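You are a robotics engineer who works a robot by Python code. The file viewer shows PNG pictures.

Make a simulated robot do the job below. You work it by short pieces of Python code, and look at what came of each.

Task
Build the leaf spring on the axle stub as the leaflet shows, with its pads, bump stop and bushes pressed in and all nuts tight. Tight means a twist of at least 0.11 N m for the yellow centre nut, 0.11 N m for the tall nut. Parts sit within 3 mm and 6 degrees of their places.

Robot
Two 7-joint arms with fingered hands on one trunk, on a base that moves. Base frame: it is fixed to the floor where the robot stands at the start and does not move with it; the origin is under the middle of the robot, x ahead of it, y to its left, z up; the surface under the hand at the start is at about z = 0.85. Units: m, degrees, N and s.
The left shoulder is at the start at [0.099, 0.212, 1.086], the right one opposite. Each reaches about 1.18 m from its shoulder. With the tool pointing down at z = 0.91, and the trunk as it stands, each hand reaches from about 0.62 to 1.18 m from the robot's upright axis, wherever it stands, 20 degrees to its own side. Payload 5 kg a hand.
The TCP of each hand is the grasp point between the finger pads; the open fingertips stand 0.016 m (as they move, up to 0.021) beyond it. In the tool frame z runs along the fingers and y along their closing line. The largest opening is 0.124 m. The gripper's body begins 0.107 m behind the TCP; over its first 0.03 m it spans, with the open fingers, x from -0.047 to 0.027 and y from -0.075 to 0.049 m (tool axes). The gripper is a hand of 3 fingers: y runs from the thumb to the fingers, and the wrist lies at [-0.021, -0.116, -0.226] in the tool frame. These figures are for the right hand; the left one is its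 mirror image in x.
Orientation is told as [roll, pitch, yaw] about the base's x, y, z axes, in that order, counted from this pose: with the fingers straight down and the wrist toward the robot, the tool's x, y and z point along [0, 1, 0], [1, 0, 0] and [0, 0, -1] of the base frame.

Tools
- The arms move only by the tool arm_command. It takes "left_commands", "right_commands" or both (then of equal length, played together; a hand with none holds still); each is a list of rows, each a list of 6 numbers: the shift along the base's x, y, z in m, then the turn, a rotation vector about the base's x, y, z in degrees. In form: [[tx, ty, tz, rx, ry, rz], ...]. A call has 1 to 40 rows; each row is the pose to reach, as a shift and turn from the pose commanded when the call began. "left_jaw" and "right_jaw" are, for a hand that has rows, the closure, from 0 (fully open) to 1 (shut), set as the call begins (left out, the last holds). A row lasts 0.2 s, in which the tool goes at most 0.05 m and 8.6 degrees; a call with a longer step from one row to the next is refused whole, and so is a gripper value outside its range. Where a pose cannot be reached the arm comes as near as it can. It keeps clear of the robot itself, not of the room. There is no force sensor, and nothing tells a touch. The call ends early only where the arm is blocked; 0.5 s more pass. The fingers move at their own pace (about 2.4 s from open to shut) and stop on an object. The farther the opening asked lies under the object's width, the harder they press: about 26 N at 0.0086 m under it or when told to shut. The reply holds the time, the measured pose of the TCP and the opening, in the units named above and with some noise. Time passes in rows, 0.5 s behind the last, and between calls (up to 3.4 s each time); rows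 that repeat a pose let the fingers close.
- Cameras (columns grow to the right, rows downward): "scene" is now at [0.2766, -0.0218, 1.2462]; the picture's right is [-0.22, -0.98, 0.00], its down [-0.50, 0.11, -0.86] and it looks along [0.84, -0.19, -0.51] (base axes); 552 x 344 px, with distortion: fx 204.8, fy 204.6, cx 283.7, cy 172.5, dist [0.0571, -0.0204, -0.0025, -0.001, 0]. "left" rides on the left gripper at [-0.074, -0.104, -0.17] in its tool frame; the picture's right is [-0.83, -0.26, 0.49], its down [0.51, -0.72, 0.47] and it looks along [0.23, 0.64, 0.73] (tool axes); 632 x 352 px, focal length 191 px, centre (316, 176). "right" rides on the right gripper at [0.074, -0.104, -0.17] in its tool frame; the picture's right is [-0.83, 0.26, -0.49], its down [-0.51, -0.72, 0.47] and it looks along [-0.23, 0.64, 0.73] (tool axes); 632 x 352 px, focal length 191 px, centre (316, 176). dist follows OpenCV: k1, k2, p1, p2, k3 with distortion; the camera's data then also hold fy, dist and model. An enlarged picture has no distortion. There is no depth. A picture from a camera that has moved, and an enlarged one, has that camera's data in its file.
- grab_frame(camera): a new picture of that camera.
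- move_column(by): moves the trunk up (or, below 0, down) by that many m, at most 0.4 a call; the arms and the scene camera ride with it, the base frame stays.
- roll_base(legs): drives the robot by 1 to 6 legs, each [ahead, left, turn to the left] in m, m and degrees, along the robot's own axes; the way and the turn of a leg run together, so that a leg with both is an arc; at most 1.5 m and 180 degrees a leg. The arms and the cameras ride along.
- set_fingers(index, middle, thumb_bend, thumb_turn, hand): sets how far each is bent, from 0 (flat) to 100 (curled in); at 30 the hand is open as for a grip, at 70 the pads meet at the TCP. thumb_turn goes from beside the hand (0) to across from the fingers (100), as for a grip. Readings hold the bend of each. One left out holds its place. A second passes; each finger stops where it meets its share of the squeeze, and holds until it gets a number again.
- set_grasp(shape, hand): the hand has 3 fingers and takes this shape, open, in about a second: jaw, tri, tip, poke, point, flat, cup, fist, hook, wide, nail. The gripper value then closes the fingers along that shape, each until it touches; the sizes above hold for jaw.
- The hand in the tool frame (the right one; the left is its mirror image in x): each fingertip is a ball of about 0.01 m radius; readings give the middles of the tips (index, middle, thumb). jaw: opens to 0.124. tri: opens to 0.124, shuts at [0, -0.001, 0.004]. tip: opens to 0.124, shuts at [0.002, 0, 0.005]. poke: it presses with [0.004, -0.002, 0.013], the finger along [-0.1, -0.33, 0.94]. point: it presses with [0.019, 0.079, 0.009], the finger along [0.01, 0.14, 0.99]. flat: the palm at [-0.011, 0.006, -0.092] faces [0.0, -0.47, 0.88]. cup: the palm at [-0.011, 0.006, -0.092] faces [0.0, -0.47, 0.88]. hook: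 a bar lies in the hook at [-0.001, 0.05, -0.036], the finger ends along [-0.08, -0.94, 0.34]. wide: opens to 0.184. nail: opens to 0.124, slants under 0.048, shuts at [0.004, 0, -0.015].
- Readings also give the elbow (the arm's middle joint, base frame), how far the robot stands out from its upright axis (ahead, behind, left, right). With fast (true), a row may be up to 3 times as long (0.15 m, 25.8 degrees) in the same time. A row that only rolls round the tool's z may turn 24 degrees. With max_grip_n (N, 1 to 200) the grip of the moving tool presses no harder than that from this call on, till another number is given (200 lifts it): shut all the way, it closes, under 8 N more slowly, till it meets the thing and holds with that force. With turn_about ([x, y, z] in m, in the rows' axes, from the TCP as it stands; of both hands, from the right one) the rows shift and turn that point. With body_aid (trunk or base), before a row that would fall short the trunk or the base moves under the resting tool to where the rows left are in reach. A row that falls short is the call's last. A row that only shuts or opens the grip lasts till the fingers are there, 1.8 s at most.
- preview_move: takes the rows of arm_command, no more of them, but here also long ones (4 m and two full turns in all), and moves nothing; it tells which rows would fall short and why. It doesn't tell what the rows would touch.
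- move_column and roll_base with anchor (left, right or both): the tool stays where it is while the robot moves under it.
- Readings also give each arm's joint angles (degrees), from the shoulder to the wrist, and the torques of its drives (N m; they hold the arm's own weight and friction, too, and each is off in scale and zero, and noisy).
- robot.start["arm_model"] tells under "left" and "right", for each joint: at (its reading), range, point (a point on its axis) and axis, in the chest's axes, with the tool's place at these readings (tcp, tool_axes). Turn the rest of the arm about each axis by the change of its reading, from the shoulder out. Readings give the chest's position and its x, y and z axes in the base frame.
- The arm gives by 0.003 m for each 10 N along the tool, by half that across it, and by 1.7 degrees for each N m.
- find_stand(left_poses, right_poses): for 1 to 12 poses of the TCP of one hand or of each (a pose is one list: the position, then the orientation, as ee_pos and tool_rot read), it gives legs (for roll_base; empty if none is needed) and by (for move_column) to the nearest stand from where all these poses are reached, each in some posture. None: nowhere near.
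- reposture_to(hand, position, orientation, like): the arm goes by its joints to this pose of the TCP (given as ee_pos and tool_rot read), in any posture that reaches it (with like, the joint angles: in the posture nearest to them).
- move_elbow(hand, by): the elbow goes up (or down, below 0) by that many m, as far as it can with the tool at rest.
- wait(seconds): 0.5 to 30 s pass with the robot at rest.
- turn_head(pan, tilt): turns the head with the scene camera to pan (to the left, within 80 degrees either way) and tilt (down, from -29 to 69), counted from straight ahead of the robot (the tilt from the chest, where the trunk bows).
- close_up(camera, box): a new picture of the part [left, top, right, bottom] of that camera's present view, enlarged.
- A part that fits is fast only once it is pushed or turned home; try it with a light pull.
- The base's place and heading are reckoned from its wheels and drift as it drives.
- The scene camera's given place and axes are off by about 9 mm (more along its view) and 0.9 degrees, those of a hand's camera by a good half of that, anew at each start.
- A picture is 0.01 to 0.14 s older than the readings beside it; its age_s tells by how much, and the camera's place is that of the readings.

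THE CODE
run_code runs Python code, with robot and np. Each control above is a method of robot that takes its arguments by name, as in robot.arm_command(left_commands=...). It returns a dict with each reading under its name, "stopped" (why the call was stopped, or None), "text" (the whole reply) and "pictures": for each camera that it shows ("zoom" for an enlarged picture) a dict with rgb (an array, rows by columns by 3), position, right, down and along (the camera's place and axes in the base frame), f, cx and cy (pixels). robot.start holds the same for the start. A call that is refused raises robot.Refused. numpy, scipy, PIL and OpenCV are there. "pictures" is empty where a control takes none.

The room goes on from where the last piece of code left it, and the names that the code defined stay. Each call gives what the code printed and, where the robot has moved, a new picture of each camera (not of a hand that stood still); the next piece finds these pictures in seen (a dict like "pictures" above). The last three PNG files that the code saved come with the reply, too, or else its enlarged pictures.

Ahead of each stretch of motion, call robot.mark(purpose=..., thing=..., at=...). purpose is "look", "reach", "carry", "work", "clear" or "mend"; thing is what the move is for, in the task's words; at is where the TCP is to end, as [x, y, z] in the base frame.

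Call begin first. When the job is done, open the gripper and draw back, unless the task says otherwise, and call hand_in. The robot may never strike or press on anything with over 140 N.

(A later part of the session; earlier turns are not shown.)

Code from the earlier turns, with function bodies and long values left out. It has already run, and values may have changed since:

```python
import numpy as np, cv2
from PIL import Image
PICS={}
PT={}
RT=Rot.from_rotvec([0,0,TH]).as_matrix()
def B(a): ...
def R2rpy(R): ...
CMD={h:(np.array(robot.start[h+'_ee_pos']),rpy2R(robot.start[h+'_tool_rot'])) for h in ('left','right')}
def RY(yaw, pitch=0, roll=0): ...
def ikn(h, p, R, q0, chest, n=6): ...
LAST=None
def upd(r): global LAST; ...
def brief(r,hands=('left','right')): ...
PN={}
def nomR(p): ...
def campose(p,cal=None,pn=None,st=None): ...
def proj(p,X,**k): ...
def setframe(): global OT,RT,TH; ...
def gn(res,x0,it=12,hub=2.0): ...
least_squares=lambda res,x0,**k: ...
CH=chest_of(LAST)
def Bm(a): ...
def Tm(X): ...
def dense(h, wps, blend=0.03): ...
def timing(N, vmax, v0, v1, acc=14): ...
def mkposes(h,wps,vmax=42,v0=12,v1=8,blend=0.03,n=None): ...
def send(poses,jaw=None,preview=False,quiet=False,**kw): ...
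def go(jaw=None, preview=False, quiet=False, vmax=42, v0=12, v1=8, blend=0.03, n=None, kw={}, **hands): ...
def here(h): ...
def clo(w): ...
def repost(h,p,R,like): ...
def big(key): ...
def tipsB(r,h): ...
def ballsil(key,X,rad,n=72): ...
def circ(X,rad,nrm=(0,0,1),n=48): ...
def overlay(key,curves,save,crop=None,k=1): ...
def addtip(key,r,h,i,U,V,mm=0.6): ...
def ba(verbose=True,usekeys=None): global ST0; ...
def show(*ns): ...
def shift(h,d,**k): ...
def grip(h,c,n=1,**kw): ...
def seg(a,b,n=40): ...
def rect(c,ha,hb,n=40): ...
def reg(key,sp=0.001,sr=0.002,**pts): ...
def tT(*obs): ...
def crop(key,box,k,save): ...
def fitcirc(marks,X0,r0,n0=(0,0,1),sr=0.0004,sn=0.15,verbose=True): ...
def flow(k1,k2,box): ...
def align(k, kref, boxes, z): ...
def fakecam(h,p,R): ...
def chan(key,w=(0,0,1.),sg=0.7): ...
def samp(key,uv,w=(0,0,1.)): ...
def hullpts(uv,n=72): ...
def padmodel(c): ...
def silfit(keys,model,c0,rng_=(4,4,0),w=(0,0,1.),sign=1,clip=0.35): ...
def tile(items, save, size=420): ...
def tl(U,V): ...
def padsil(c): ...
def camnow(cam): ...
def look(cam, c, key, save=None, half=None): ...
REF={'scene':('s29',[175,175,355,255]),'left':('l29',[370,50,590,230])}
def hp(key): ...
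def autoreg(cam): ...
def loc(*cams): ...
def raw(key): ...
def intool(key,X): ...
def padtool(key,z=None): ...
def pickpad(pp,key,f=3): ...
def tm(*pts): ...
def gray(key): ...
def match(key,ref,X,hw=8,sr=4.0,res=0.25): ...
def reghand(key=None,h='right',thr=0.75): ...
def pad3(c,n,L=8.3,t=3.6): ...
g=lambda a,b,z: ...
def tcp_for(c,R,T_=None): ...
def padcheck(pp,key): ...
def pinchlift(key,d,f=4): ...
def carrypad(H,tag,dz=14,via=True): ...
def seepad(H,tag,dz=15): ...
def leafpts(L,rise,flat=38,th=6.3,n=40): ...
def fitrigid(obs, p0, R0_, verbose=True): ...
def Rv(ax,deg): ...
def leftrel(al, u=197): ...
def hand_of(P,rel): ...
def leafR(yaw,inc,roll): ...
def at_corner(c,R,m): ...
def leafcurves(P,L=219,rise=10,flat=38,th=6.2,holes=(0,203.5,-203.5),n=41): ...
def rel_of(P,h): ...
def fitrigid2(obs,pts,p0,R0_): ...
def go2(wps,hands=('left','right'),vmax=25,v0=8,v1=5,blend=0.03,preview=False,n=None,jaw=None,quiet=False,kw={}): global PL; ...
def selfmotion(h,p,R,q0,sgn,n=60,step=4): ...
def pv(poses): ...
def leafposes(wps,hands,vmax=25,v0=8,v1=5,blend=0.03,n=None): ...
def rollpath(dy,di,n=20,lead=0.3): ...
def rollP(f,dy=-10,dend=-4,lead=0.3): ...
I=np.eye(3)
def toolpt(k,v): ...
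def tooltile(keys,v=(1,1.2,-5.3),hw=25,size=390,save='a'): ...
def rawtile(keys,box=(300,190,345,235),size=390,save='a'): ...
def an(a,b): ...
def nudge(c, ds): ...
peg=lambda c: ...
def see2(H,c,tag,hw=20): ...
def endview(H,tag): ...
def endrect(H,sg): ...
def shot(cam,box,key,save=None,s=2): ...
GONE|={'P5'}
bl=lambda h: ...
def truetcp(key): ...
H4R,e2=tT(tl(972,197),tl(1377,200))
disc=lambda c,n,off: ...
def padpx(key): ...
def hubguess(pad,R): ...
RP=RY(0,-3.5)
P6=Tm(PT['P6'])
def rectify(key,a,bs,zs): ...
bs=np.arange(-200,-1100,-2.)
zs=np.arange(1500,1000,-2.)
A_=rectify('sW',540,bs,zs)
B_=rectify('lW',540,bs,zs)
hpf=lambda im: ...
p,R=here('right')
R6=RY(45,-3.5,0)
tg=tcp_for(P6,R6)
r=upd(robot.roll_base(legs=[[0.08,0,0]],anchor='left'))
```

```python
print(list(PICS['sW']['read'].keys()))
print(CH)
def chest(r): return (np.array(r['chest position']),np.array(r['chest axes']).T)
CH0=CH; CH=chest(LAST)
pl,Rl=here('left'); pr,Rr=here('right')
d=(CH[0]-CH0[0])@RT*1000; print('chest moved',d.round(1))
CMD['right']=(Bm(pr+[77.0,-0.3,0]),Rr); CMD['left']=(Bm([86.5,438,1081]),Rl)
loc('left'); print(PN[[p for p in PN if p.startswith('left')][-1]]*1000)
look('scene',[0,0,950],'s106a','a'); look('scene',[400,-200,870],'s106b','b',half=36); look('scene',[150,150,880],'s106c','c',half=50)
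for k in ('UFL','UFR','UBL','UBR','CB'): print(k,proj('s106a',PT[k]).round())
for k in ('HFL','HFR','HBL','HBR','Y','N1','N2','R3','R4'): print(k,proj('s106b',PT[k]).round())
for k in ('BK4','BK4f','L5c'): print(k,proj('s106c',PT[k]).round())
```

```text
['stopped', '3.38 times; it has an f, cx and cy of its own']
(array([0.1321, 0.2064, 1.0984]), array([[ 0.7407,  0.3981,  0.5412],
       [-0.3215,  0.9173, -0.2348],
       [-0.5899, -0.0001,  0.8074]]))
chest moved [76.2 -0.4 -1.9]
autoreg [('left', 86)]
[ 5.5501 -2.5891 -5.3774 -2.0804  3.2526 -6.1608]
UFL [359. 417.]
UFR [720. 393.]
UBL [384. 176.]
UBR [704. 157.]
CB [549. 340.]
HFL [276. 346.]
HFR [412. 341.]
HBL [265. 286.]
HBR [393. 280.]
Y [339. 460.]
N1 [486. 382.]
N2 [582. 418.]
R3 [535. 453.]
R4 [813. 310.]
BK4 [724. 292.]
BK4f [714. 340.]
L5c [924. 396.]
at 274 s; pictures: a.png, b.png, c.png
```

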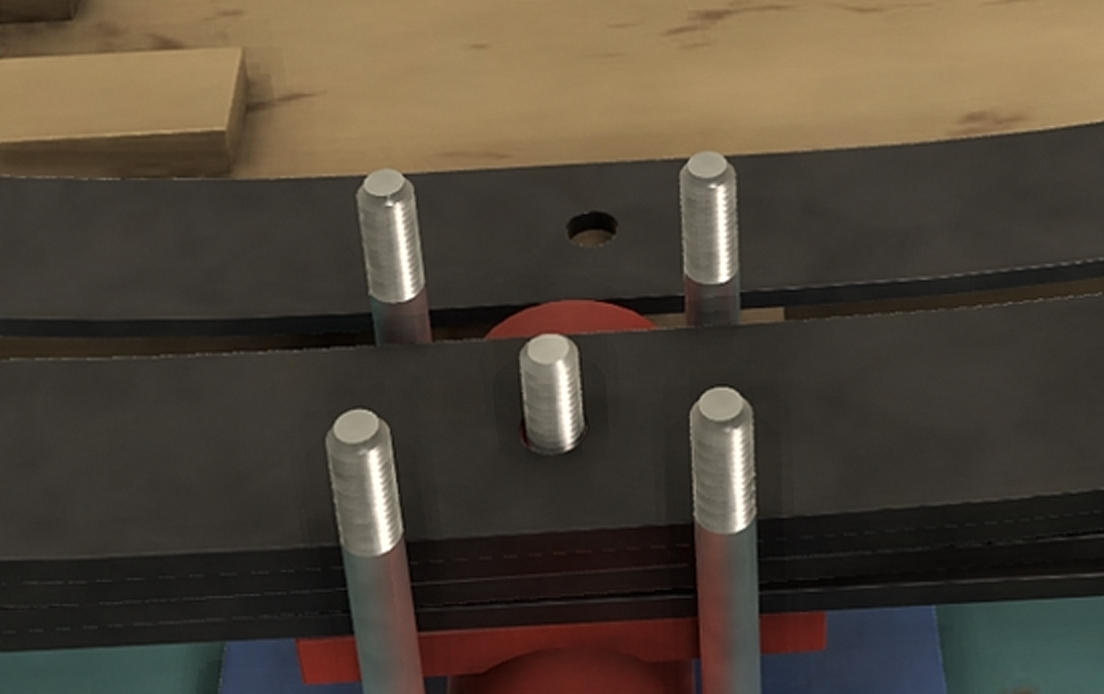

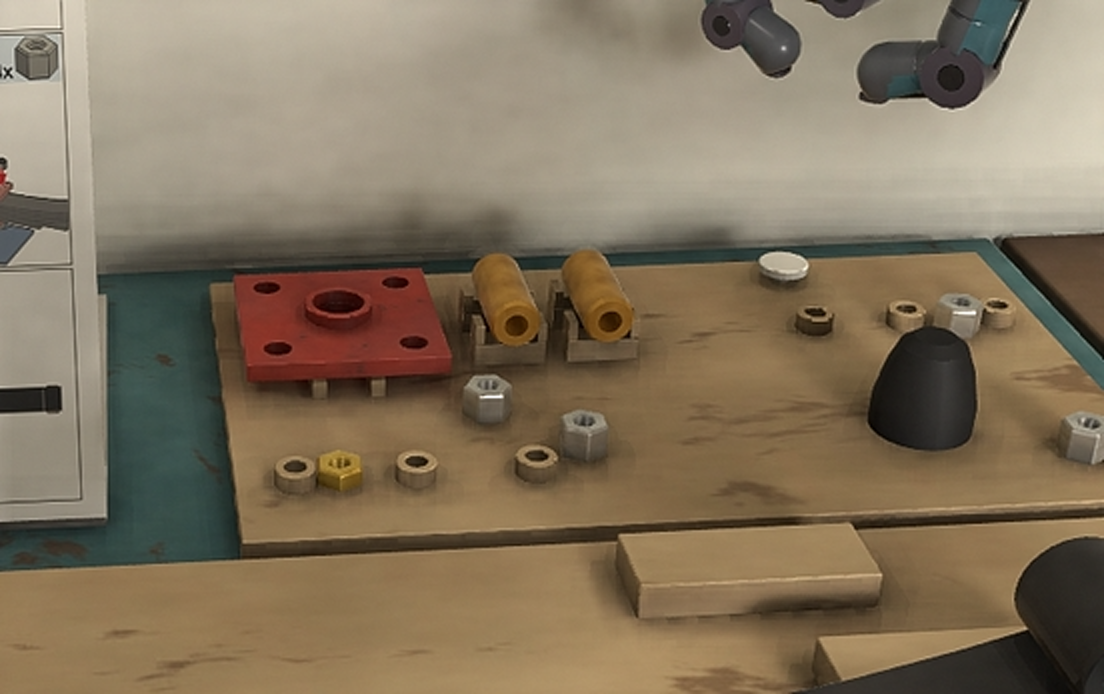

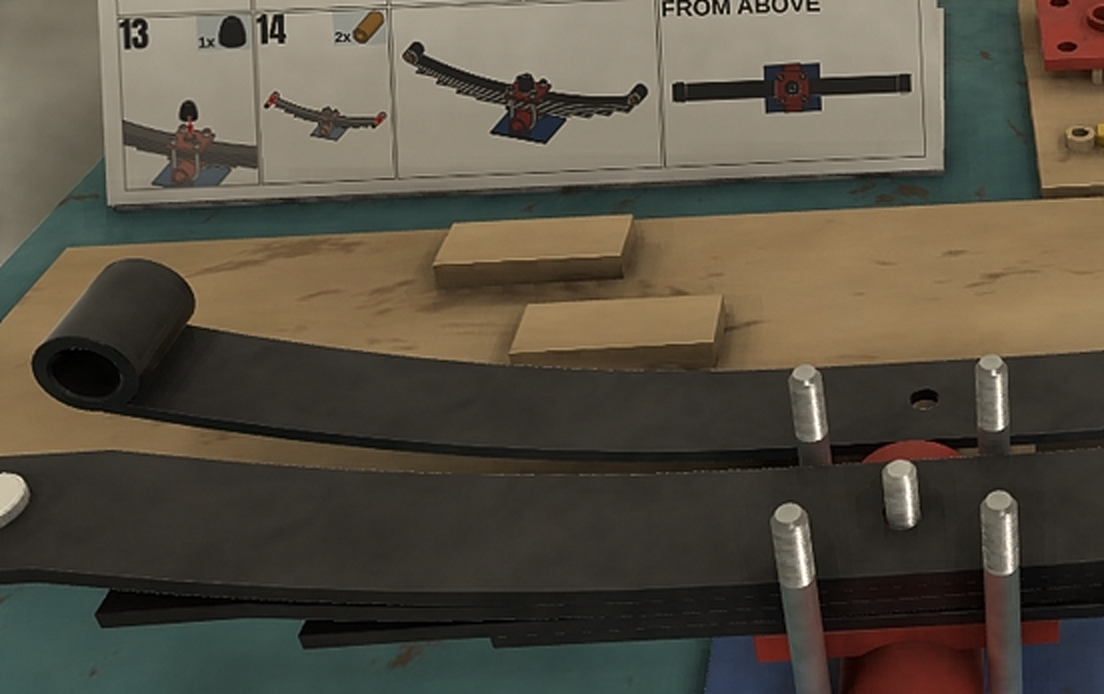

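```python
reg('s106a',sp=0.003,sr=0.003,UFL=(356,426),UFR=(721,404),UBL=(384,183),UBR=(708,165),CB=(548,350))
reg('s106b',sp=0.003,sr=0.003,HFL=(277,349),HFR=(413,342),HBL=(266,288),HBR=(395,283),Y=(340,462),N1=(487,384),N2=(584,420),R3=(536,457),R4=(814,313),P6=(783,262))
reg('s106c',sp=0.003,sr=0.003,BK4=(723,295),BK4f=(714,343),L5c=(924,399))
print(REF); REF_A=dict(REF)
box=REF['scene'][1]; shot('scene',box,'sRefB'); REF['scene']=('sRefB',box)
p,R=here('right'); 
t=pv({'right':mkposes('right',[(Bm(tg+[-15,0,70]),R6),(Bm(tg),R6)])}); print(t)
if 'every' in t:
    r=go(right=[(tg+[-25,5,70],R6),(tg+[-2,0,22],R6)],vmax=30,v0=12,v1=5)
    loc('scene','left'); c,e=padcheck(P6,'r107'); look('scene',P6,'s107'); look('left',P6,'l107')
    tile([(k,P6+[15,0,20],55,[padsil(P6),np.array([Bm([534.5,b,z]) for b in np.arange(-350,-240,10) for z in (860,900,940)])]) for k in ('s107','l107','r107')],'a',size=520)
```

```text
reg s106a [ 2.5 -1.7 -1.4 -1.6 -0.7  3.7] res 1.8
reg s106b [ 2.4 -0.7 -0.3 -0.9  0.6  0.2] res 3.0
reg s106c [ 2.2 -0.7 -0.1 -0.6  0.6  0.3] res 3.1
{'scene': ('s29', [175, 175, 355, 255]), 'left': ('l29', [370, 50, 590, 230])}
every row is in reach
clock 275.8 stopped None
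right T [ 476.1 -322.3  882.2] rpy [ 0.2 -3.4 45. ] w 0.0239 nail bend [72.0, 93.0, 50.0, 100.0] 
   tips [[0.0036, 0.0222, -0.0143], [-0.0122, -0.0049, -0.0569], [0.0032, -0.0217, -0.0155]] 
   q [121.6, 27.8, -70.1, 34.5, 100.5, -66.3, -44.9] tau [48.76, 1.45, 9.73, 4.43, 0.8, 0.77, 0.14] elbow [-0.039 -0.431  1.066]
autoreg [('scene', 157), ('left', 89)]
hand reg 9 pts, res 1.4 true TCP [ 475.8 -323.4  880.9] read [ 475.5 -323.2  881.7] cmd [ 475.4 -322.3  882.1]
pad [ 478.2  -320.87  865.43] 0.54 hand should move [  2.5   1.2 -20.8]
at 276 s; pictures: scene, right, a.png
```

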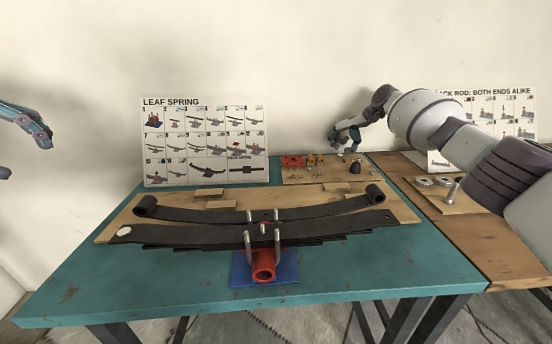

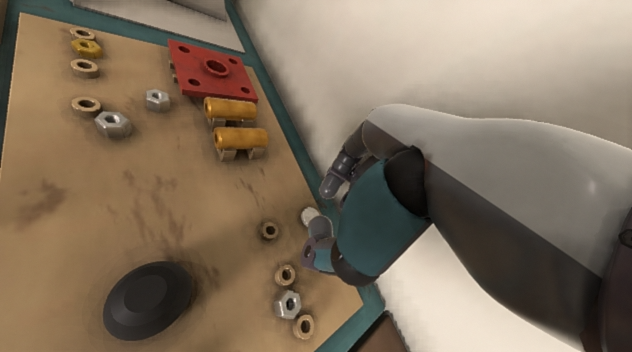

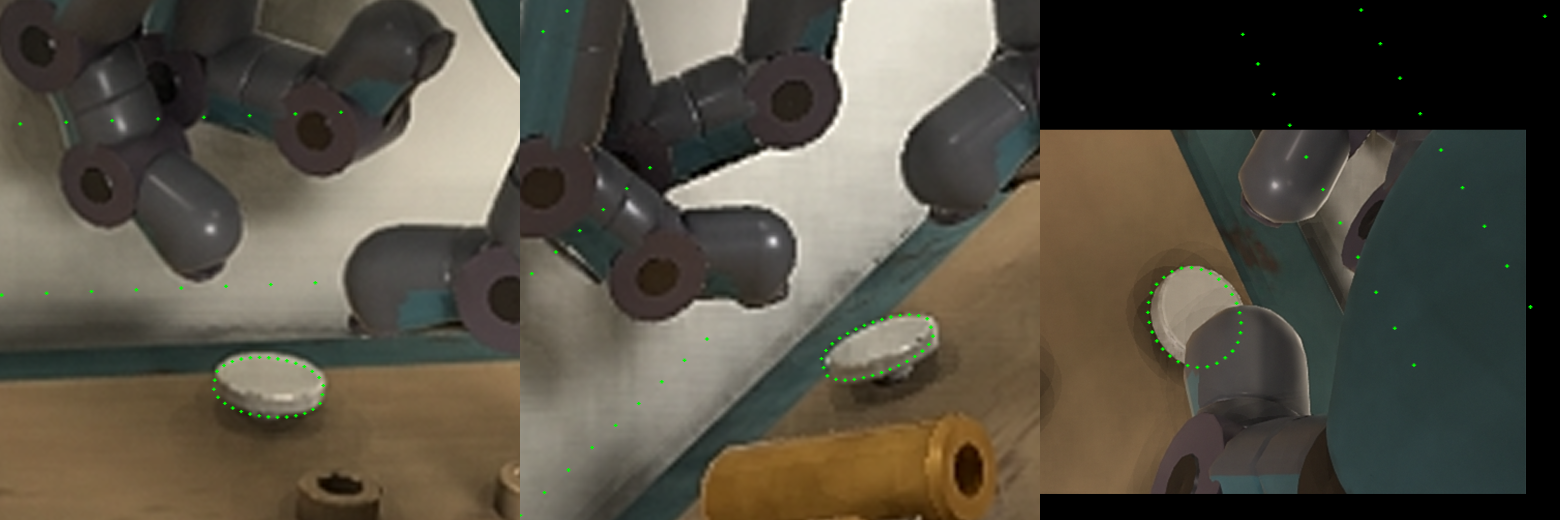

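```python
PADT=np.array([0.0,1.8,-6.4]); tt=np.array([475.8,-323.4,880.9]); e=tcp_for(c,R6)-tt; print(e)
p,R=here('right'); go(right=[(p+[e[0],e[1],-10],R),(p+e,R)],vmax=8,v0=6,v1=3,blend=0.003,quiet=True)
c,e=padcheck(P6,'r108'); padpx('r108b'); loc('scene','left'); look('scene',P6,'s108'); look('left',P6,'l108')
tile([(k,P6,25,[padsil(c)]) for k in ('s108','l108')],'a',size=600); tooltile(['r98','r108b'],v=(0.5,0,-4.6),save='b')
```

```text
[  1.4059   1.5359 -21.968 ]
hand reg 7 pts, res 1.5 true TCP [ 477.6 -321.7  860.1] read [ 476.  -320.7  861. ] cmd [ 476.8 -320.8  860.1]
pad [ 479.1  -320.87  865.43] 0.55 hand should move [ 0.5 -0.1 -1.2]
r108b pad in tool [-0.71  2.27 -4.52] 0.54
autoreg [('scene', 160), ('left', 88)]
at 277 s; pictures: scene, right, a.png, b.png
```

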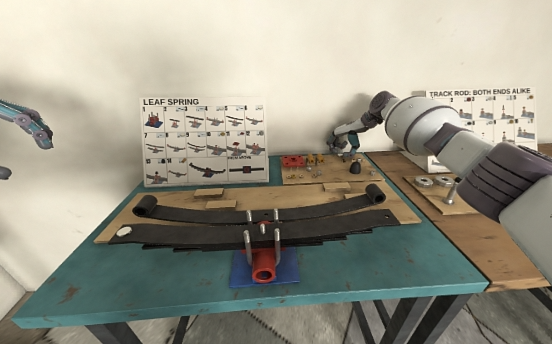

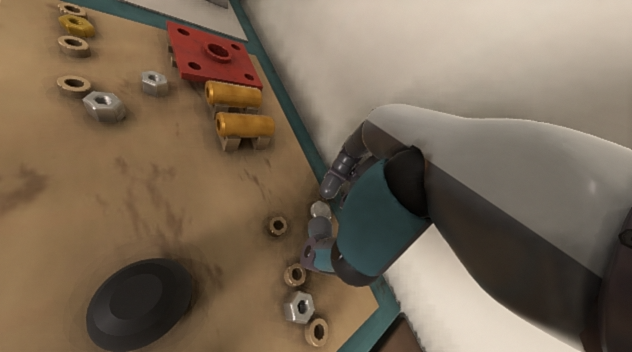

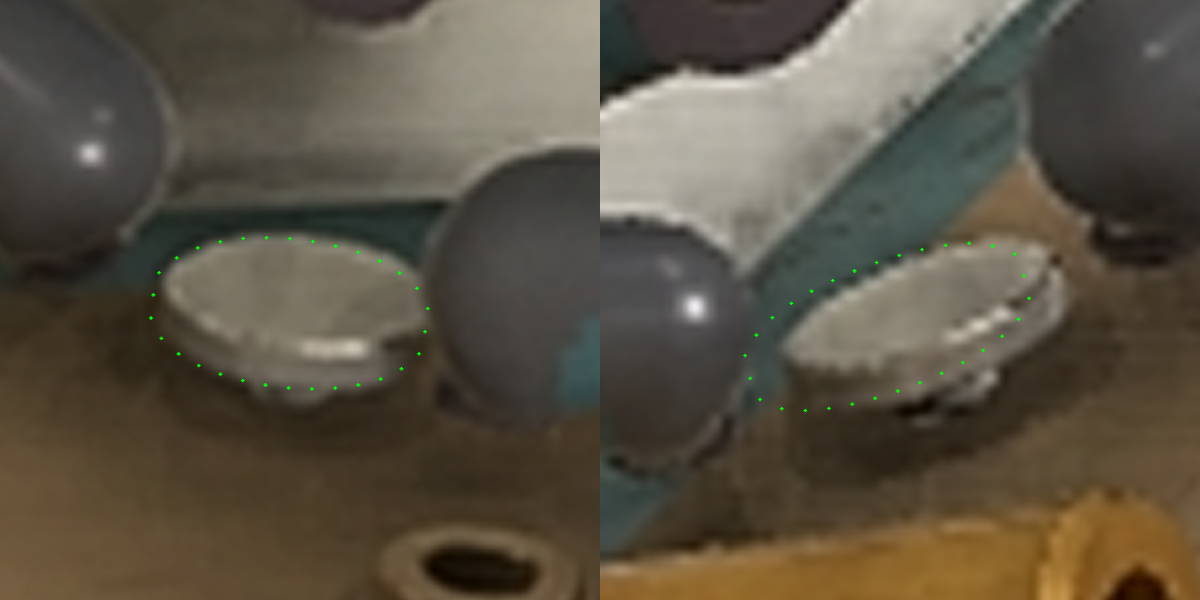

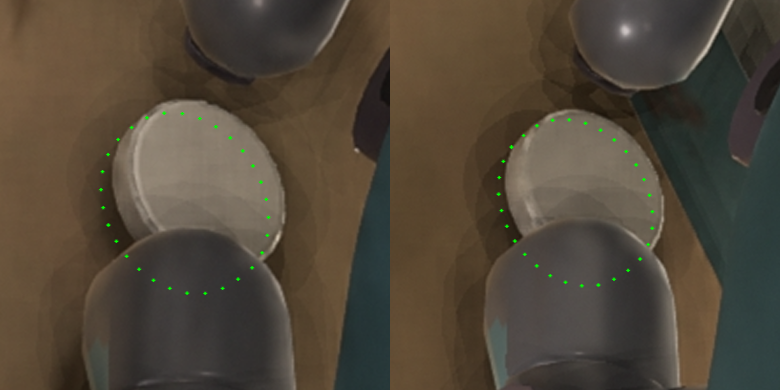

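```python
shift('right',[0.2,0,-1.5],n=1,quiet=True); e=padpx('r109a')
grip('right',1.0,n=6,quiet=True,max_grip_n=4); e=padpx('r109'); print(LAST['right_gripper_width'])
if LAST['right_gripper_width']>0.0105:
    robot.mark(purpose='carry',thing='pad',at=list(Bm(H4R)))
    shift('right',[-1,0,12],vmax=5,v0=3,v1=5,quiet=True); e=padpx('r110'); print(LAST['right_gripper_width'])
loc('left','scene'); p,R=here('right'); look('left',p,'l110'); shot('right',[285,170,365,250],'r110')
tile([('l110',p+[0,0,4],25,[])],'a',size=500); tooltile(['r100','r109','r110'],v=(0.5,0,-4.6),save='b')
look('scene',H4R,'s110b'); look('left',H4R,'l110b'); tile([(k,H4R,16,[circ(Bm(H4R),.0044,n=12)]) for k in ('s110b','l110b')],'c',size=480)
```

```text
r109a pad in tool [-2.19  3.61 -4.45] 0.54
r109 pad in tool [-2.39  1.63 -4.56] 0.45
0.0134
r110 pad in tool [-2.9   2.13 -4.54] 0.4
0.0133
autoreg [('left', 90), ('scene', 164)]
at 281 s; pictures: scene, right, a.png, b.png, c.png
```

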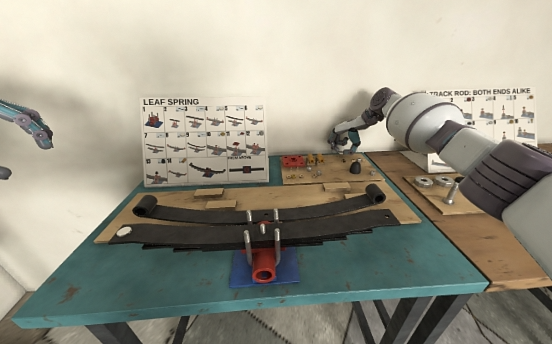

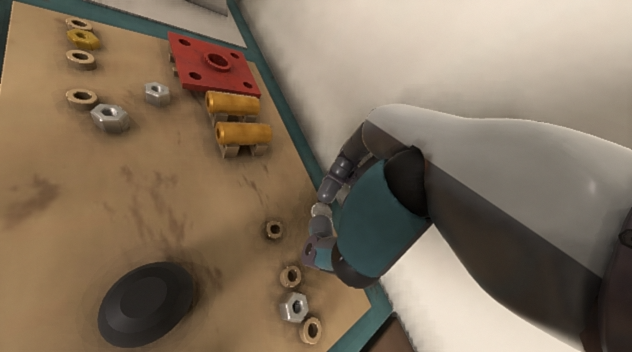

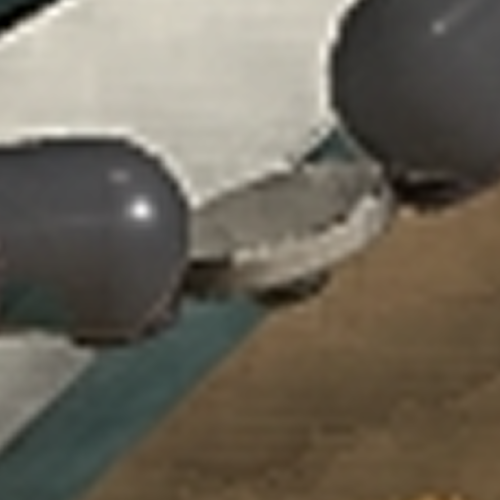

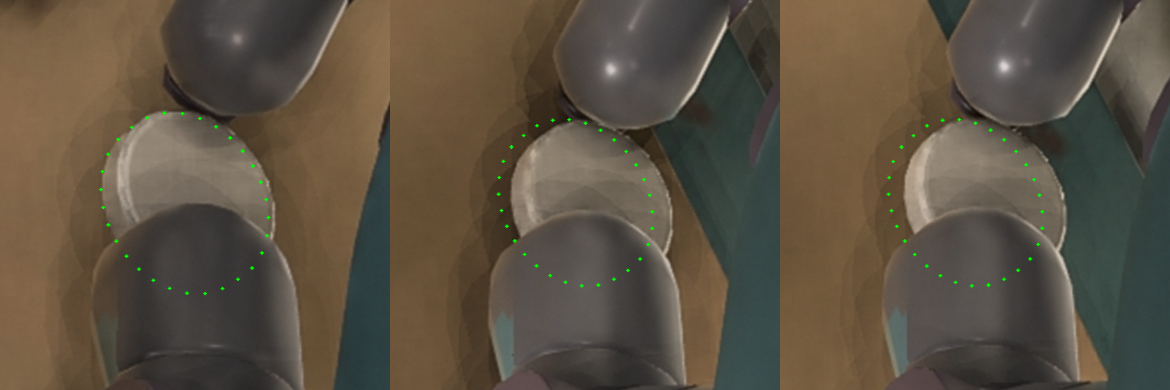

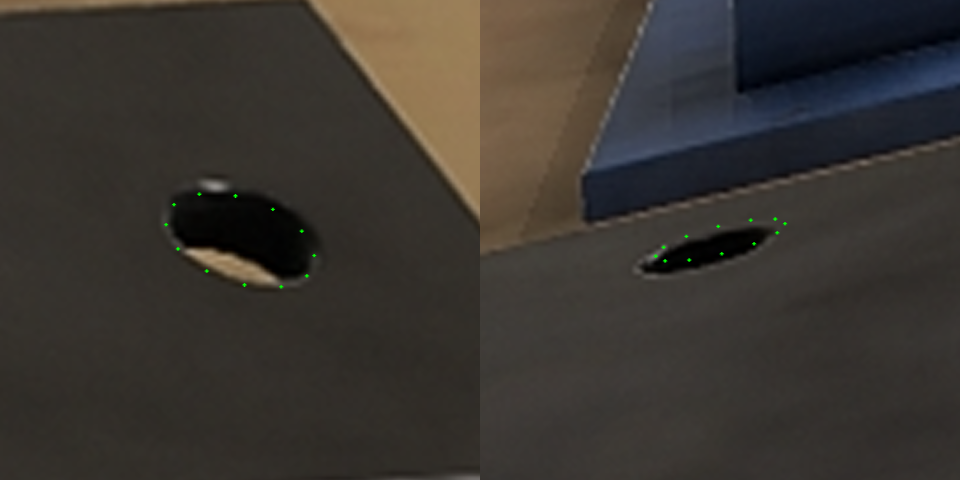

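```python
H4R=nudge(H4R,{0:(3,-4),1:(-12,9)}); print(H4R)
p,R=here('right'); c=H4R+[0,0,14]; t=tcp_for(c,R,np.array([-1.0,0.3,-7.2]))
w=[(p+[-25,0,75],R),([120,-270,1010],R),(t+[3,0,30],R),(t,R)]
tx=pv({'right':mkposes('right',[(Bm(a),b) for a,b in w])}); print(tx)
if 'every' in tx:
    r=go(right=w,vmax=38,v0=10,v1=4,blend=0.025); see2(H4R,c,'111')
```

```text
nudge [ 0.97 -0.87 -0.71] res [-0.2  1.2 -1.1 -1.5]
[  -0.0345 -254.0662  956.9905]
every row is in reach
clock 284.8 stopped None
right T [  -1.7 -252.1  965.3] rpy [ 0.1 -3.4 45. ] w 0.0128 nail bend [73.0, 98.0, 50.0, 100.0] 
   tips [[0.0056, 0.0152, -0.0141], [-0.0128, -0.0044, -0.065], [0.0026, -0.0199, -0.0172]] 
   q [120.4, 78.1, -68.9, 133.3, 92.3, -62.2, 11.6] tau [19.18, 2.32, 13.42, -4.51, -0.07, 1.3, 0.12] elbow [-0.352 -0.691  1.085]
autoreg [('scene', 159), ('left', 80)]
at 285 s; pictures: scene, right, a.png
```

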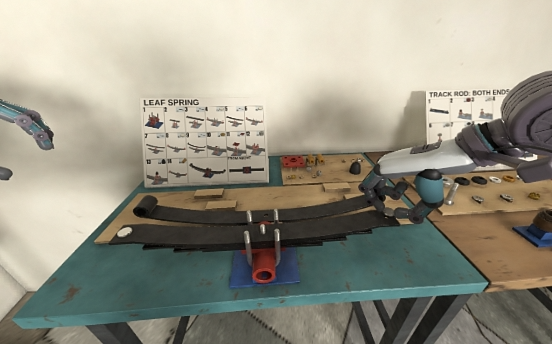

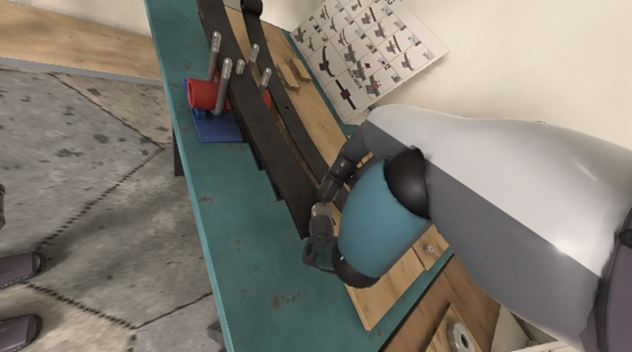

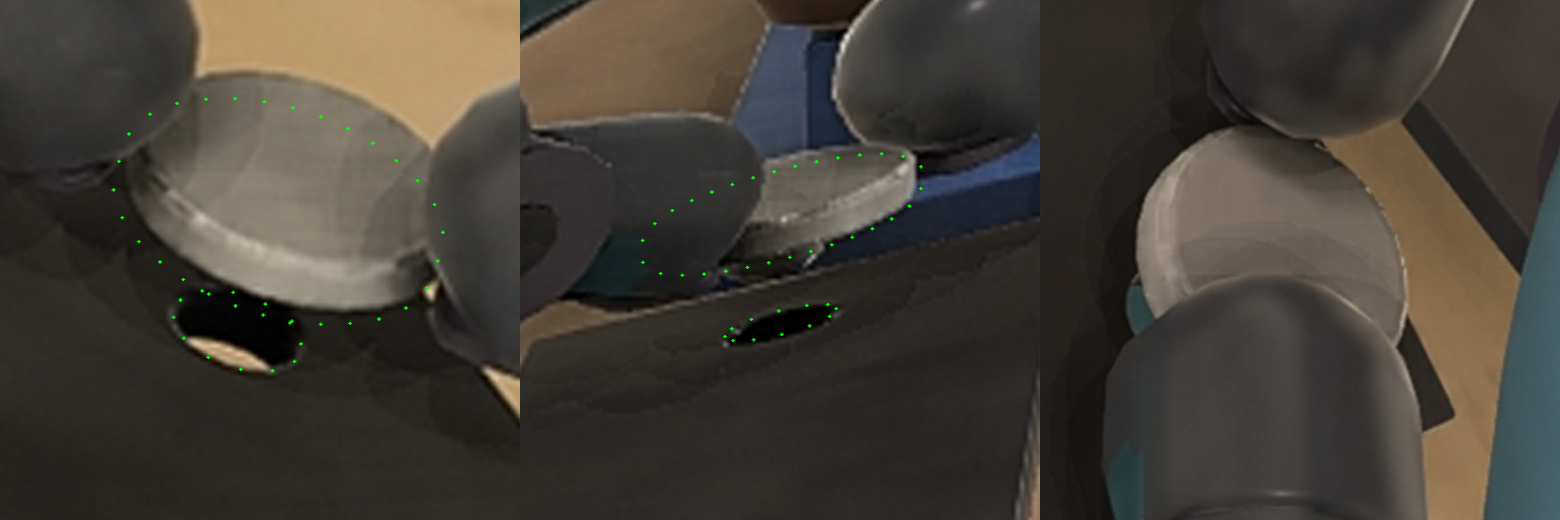

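```python
c2=nudge(c,{0:(13,-20),1:(-6,-8)}); d=H4R+[0,0,9.6]-c2; print(d.round(2))
shift('right',d,n=2,quiet=True); c=H4R+[0,0,9.6]; see2(H4R,c,'112')
```

```text
nudge [ 0.7  -1.07  1.04] res [-0.3  2.1 -1.9 -2.4]
[-0.7   1.07 -5.44]
autoreg [('scene', 160), ('left', 79)]
at 285 s; pictures: scene, right, a.png
```

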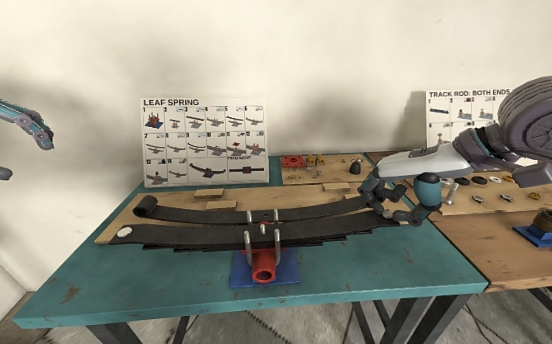

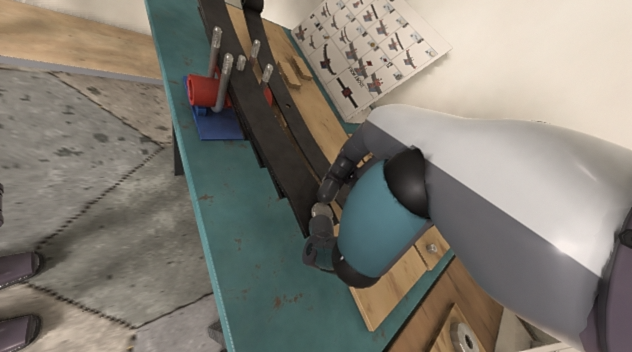

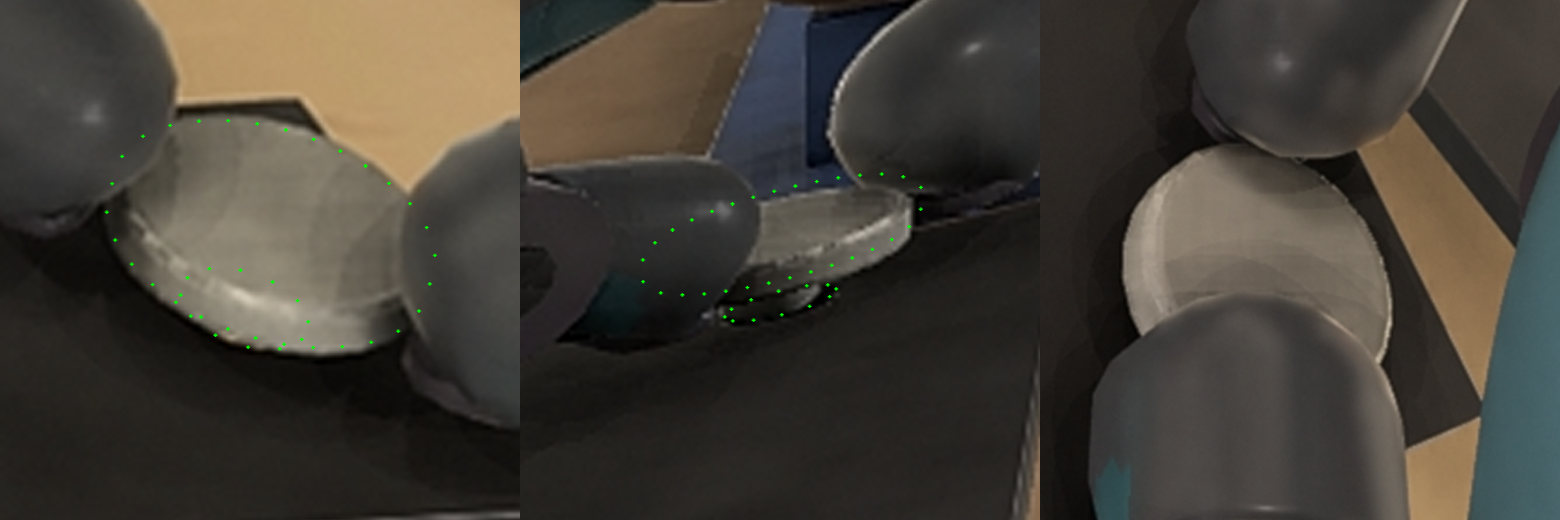

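```python
p,R=here('right'); robot.mark(purpose='work',thing='pad, press it into the fourth leaf',at=list(Bm(p+[0,0,-9])))
send({'right':[(Bm(p+[-0.9,0.5,z]),R) for z in (0,-1.5,-3.2,-5.0)]}); c=H4R+[0,0,4]; see2(H4R,c,'113')
tile([(k,H4R,30,[endrect(H4R,-1),padsil(H4R+[0,0,4])]) for k in ('s112','s113')],'b',size=520)
```

```text
clock 286.4 stopped None
right T [  -1.9 -252.6  955.8] rpy [ 0.1 -3.4 45. ] w 0.0128 nail bend [73.0, 98.0, 50.0, 100.0] 
   tips [[0.0044, 0.0161, -0.0148], [-0.0128, -0.0044, -0.065], [0.0021, -0.0202, -0.0174]] 
   q [119.3, 78.3, -69.3, 133.8, 91.2, -61.3, 11.7] tau [17.43, 3.39, 13.29, -3.27, -0.1, 0.99, -0.03] elbow [-0.352 -0.694  1.082]
autoreg [('scene', 158), ('left', 79)]
at 286 s; pictures: scene, right, a.png, b.png
```

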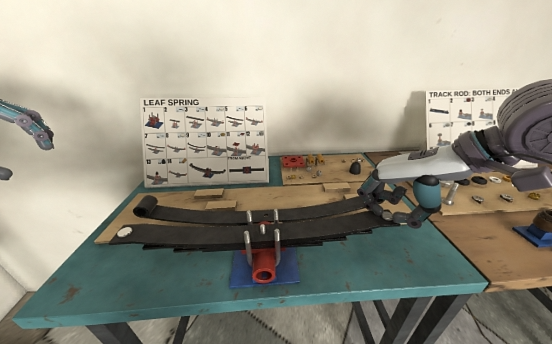

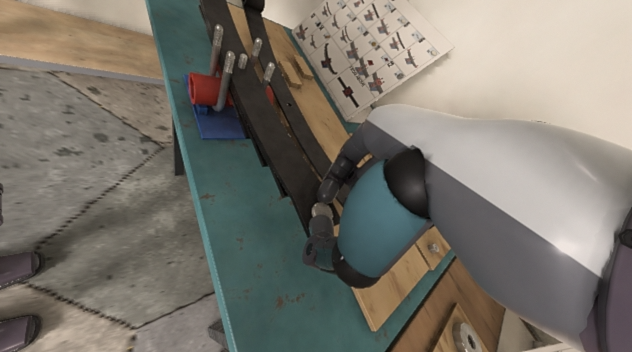

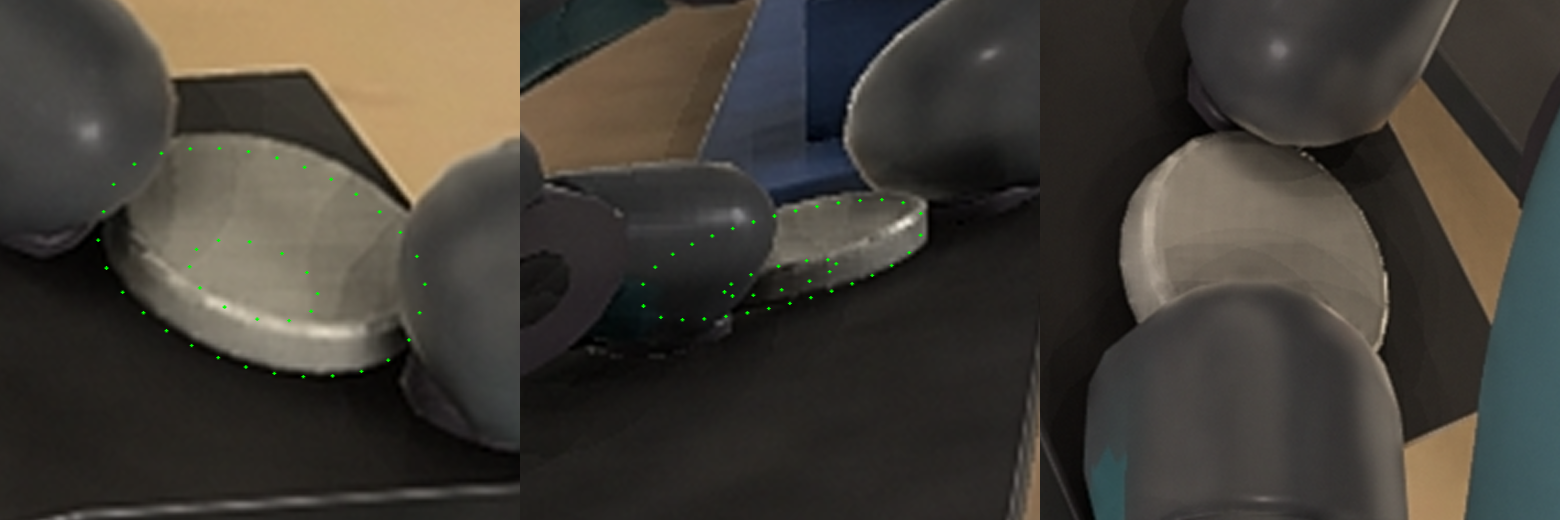

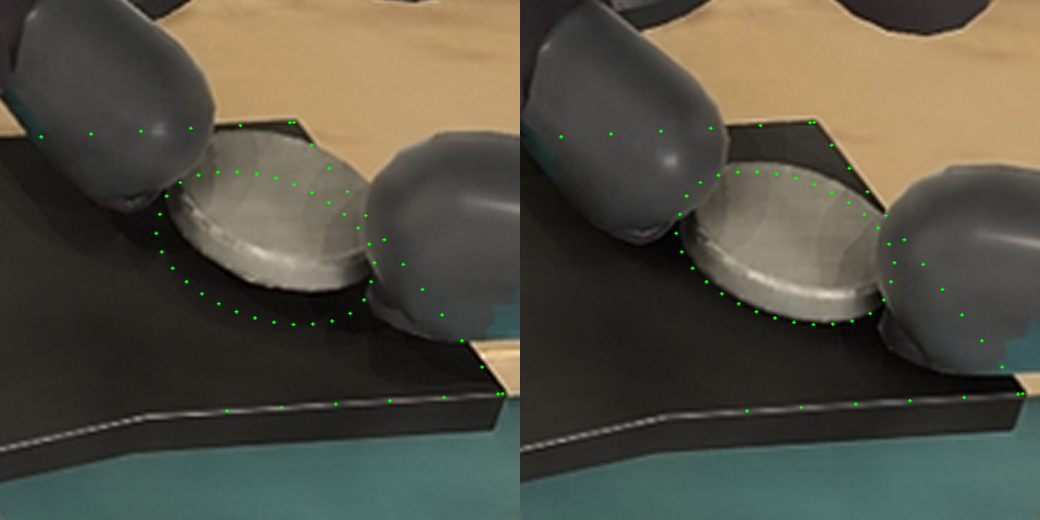

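```python
def endview2(H,tag): loc('scene','left'); look('scene',H,'s'+tag); look('left',H,'l'+tag)
shift('right',[0,0,-5.5],n=3,quiet=True); brief(LAST,['right']); endview2(H4R,'114b')
shift('right',[0,0,8.5],n=4,quiet=True); brief(LAST,['right']); endview2(H4R,'114c')
tile([(k,H4R,30,[endrect(H4R,-1),padsil(H4R+[0,0,4])]) for k in ('s113','s114b','s114c')],'a',size=520)
tile([(k,H4R,30,[endrect(H4R,-1),padsil(H4R+[0,0,4])]) for k in ('l113','l114b','l114c')],'b',size=520)
```

```text
clock 287.3 stopped None
right T [  -2.2 -252.4  950.4] rpy [ 0.2 -3.4 44.9] w 0.0136 nail bend [73.0, 98.0, 50.0, 100.0] 
   tips [[0.0042, 0.0156, -0.014], [-0.0119, -0.0031, -0.0664], [0.0015, -0.0208, -0.0165]] 
   q [118.9, 78.3, -69.4, 133.6, 90.9, -60.9, 11.6] tau [14.89, 2.43, 11.44, -2.38, -0.07, 0.58, 0.1] elbow [-0.354 -0.692  1.084]
autoreg [('scene', 146), ('left', 75)]
clock 288.6 stopped None
right T [  -1.  -250.6  956.2] rpy [ 0.1 -3.5 45. ] w 0.0127 nail bend [73.0, 98.0, 50.0, 100.0] 
   tips [[0.0042, 0.0156, -0.014], [-0.012, -0.0043, -0.0651], [0.0024, -0.021, -0.0158]] 
   q [119.1, 78.0, -68.9, 133.5, 91.3, -61.6, 11.8] tau [20.17, 3.05, 15.46, -2.75, 0.25, 1.92, 0.12] elbow [-0.353 -0.692  1.085]
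autoreg [('scene', 152), ('left', 77)]
at 289 s; pictures: scene, a.png, b.png
```

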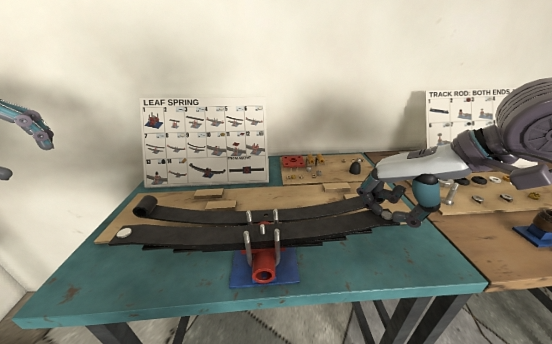

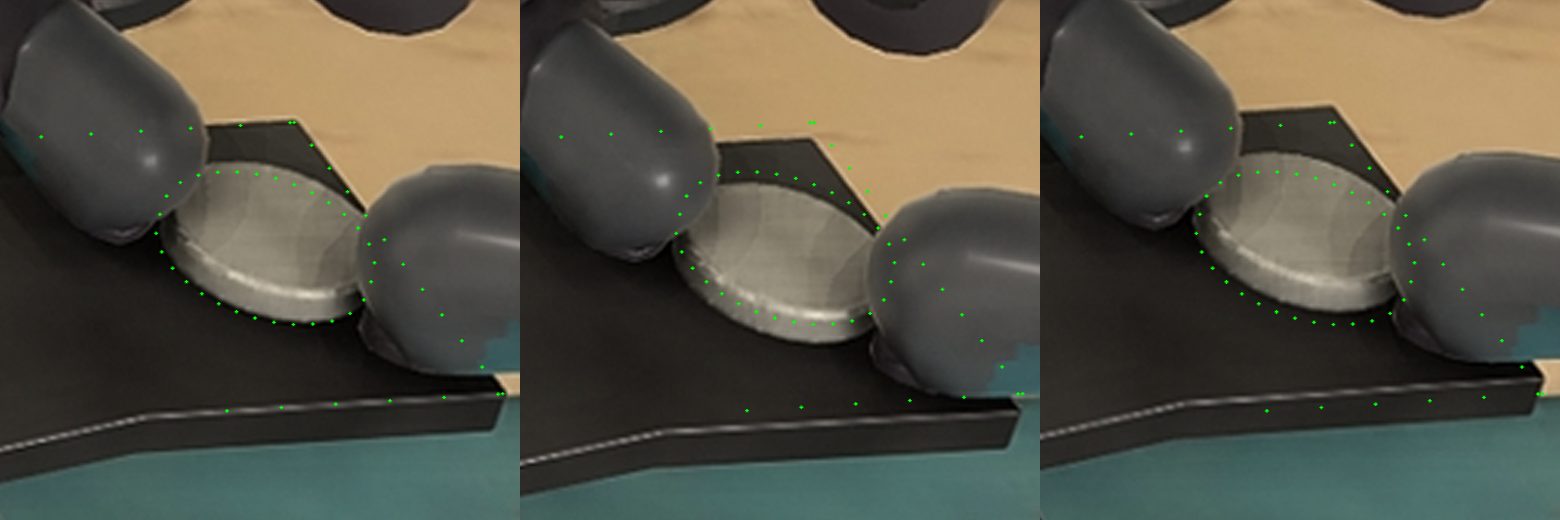

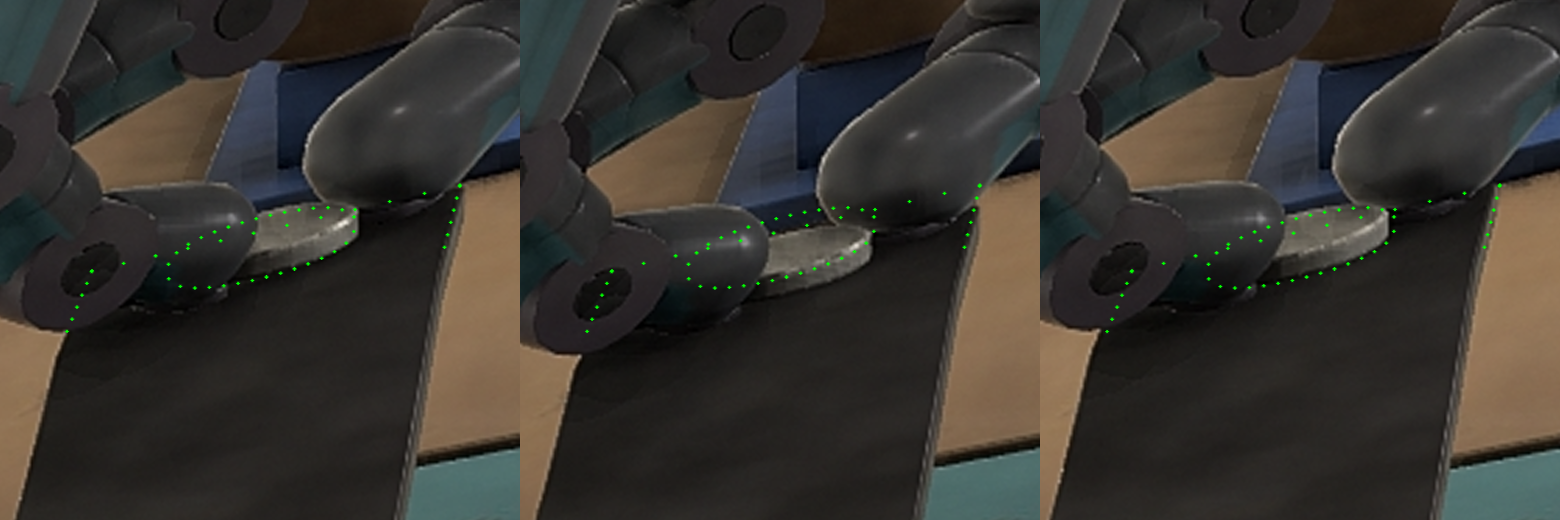

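```python
look('scene',[100,220,905],'s115a'); look('left',[100,220,905],'l115a'); look('scene',[100,-130,885],'s115b')
def edgeline(a,bs,zf): return np.array([Bm([a,b,zf(b)]) for b in bs])
zf=lambda b:877.3+41.5*((b+3.4)/285)**2
cv=[edgeline(a,np.arange(-290,290,10),zf) for a in (89.6,133.6)]
tile([('s115a',[100,230,905],60,cv),('l115a',[100,230,905],60,cv),('s106c',[100,130,890],60,cv)],'a',size=520)
```

```text
at 289 s; pictures: a.png
```

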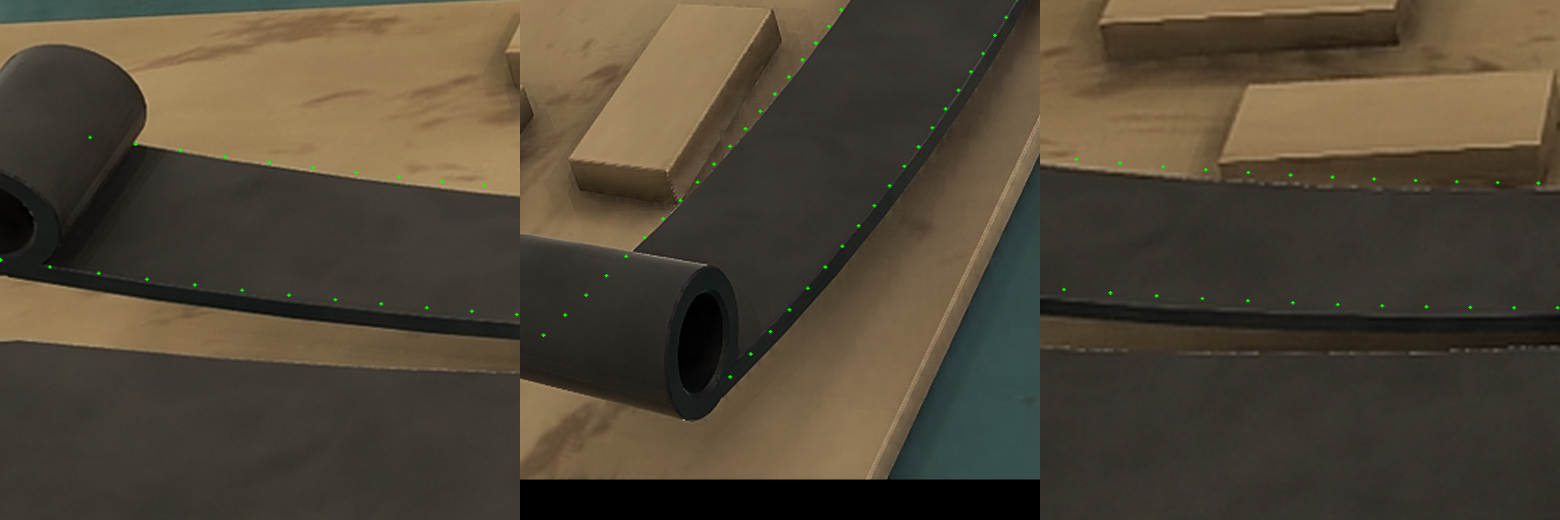

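```python
PL=(np.array([111.6,-3.4,877.0]),np.eye(3))
def rel5(s):
    R=RT.T@RY(0,0,s*13.8); n=-R[:,2]; return np.array([1.0,s*215,21.3])+1.5*n,R
rel5s={'left':rel5(1),'right':rel5(-1)}
G={h:hand_of(PL,rel5s[h]) for h in rel5s}; print({h:G[h][0].round(1) for h in G})
seq=[PL,(PL[0]+[0,0,115],I),(np.array([0,0,992.]),I),(np.array([0,0,941.]),I)]
print(pv({h:[(Bm(G[h][0]+[0,0,120]),G[h][1])]+[(Bm(hand_of(P,rel5s[h])[0]),G[h][1]) for P in seq] for h in G}))
for h in G:
    q=np.array(LAST[h+'_joint angles'])
    for P in seq:
        p,R=hand_of(P,rel5s[h]); q,e=ikn(h,Bm(p),R,q,CH,8); print(h,q.round(),round(e,4))
```

```text
{'left': array([112.6, 211.2, 899.8]), 'right': array([ 112.6, -218. ,  899.8])}
every row is in reach
left [-22. 126.  58. 127.  61. -75.  73.] 0.0
left [-13. 126.  63. 124.  74. -79.  65.] 0.0001
left [  3. 122.  53. 139.  78. -80.  73.] 0.0
left [ -2. 123.  50. 141.  71. -78.  77.] 0.0
right [133.  53. -92. 126.  56. -90.  68.] 0.0
right [141.  52. -87. 123.  67. -95.  63.] 0.0002
right [ 146.   56.  -87.  138.   73. -100.   72.] 0.0
right [142.  57. -90. 140.  67. -98.  75.] 0.0
at 289 s; pictures: scene
```

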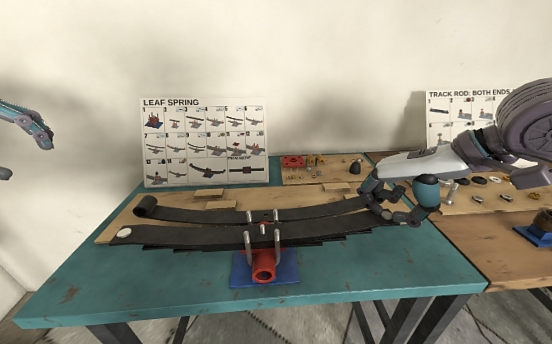

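```python
GONE|={'P6'}
robot.mark(purpose='clear',thing='pad',at=list(Bm([30,-250,1010])))
shift('right',[-0.8,0,-2.4],n=1,quiet=True)
grip('right',clo(26),n=2,quiet=True,max_grip_n=200)
p,R=here('right')
robot.mark(purpose='reach',thing='main leaf',at=list(Bm(G['right'][0])))
r=go(right=[(p+[0,0,35],R),([60,-235,1020],RY(20,0,-7))],vmax=40,v0=8,v1=20,blend=0.02,quiet=True)
r=upd(robot.set_grasp(shape='jaw',hand='right'))
nv={h:-(G[h][1][:,2]@RT) for h in G}
Wd={h:[(G[h][0]+nv[h]*(100 if h=='right' else 130),G[h][1]),(G[h][0]+nv[h]*26,G[h][1])] for h in G}
r=go(**Wd,jaw={'right':clo(53),'left':clo(53)},vmax=36,v0=10,v1=5,n=10)
loc('scene')
def leaf5curves(P):
    u=np.arange(-270,271,5.); w=np.interp(np.abs(u),[0,50,90,133,183,233,273],[0,0.5,2.4,6.0,14.1,25.6,38.1]); out=[]
    for x in (-21.5,21.5):
        for dz in (0,-5.4): out.append(np.array([Bm(P[0]+P[1]@[x,uu,ww+dz]) for uu,ww in zip(u,w)]))
    out.append(np.array([Bm(P[0]+P[1]@[6.1*np.cos(t),6.1*np.sin(t),0]) for t in np.linspace(0,6.283,12,endpoint=False)]))
    for s in (1,-1):
        for rr in (16.5,11): out.append(np.array([Bm(P[0]+P[1]@[-21.5,s*285+rr*np.cos(t),52.6+rr*np.sin(t)]) for t in np.linspace(0,6.283,20,endpoint=False)]))
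    return out
cv=leaf5curves(PL)
look('scene',G['left'][0],'s116a'); look('scene',G['right'][0],'s116b'); look('left',G['left'][0],'l116',half=60); look('right',G['right'][0],'r116',half=60)
tile([('s116a',G['left'][0],50,cv),('l116',G['left'][0],60,cv),('s116b',G['right'][0],50,cv),('r116',G['right'][0],60,cv)],'a',size=390)
```

```text
clock 297.7 stopped None
left T [109.3 204.6 926.6] rpy [13.7 -0.3  0.1] w 0.0532 jaw bend [53.0, 53.0, 53.0, 100.0] 
   tips [[-0.0095, 0.0353, 0.0059], [0.0156, 0.038, 0.0046], [-0.0002, -0.037, 0.0032]] 
   q [-21.0, 125.6, 61.4, 127.8, 63.7, -77.9, 72.1] tau [29.25, 8.51, 13.64, -3.36, -0.93, 0.5, 0.18] elbow [-0.203  0.56   1.231]
right T [ 111.9 -213.2  924.5] rpy [-13.7   0.1   0. ] w 0.0533 jaw bend [53.0, 53.0, 53.0, 100.0] 
   tips [[0.0074, 0.0362, 0.0046], [-0.0142, 0.0372, 0.0046], [0.0, -0.0367, 0.0049]] 
   q [128.1, 52.3, -82.6, 126.1, 56.8, -95.6, 64.7] tau [30.9, -1.14, 14.89, -2.46, -1.26, 0.18, 0.19] elbow [-0.16  -0.592  1.097]
autoreg [('scene', 102)]
at 298 s; pictures: scene, right, left, a.png
```

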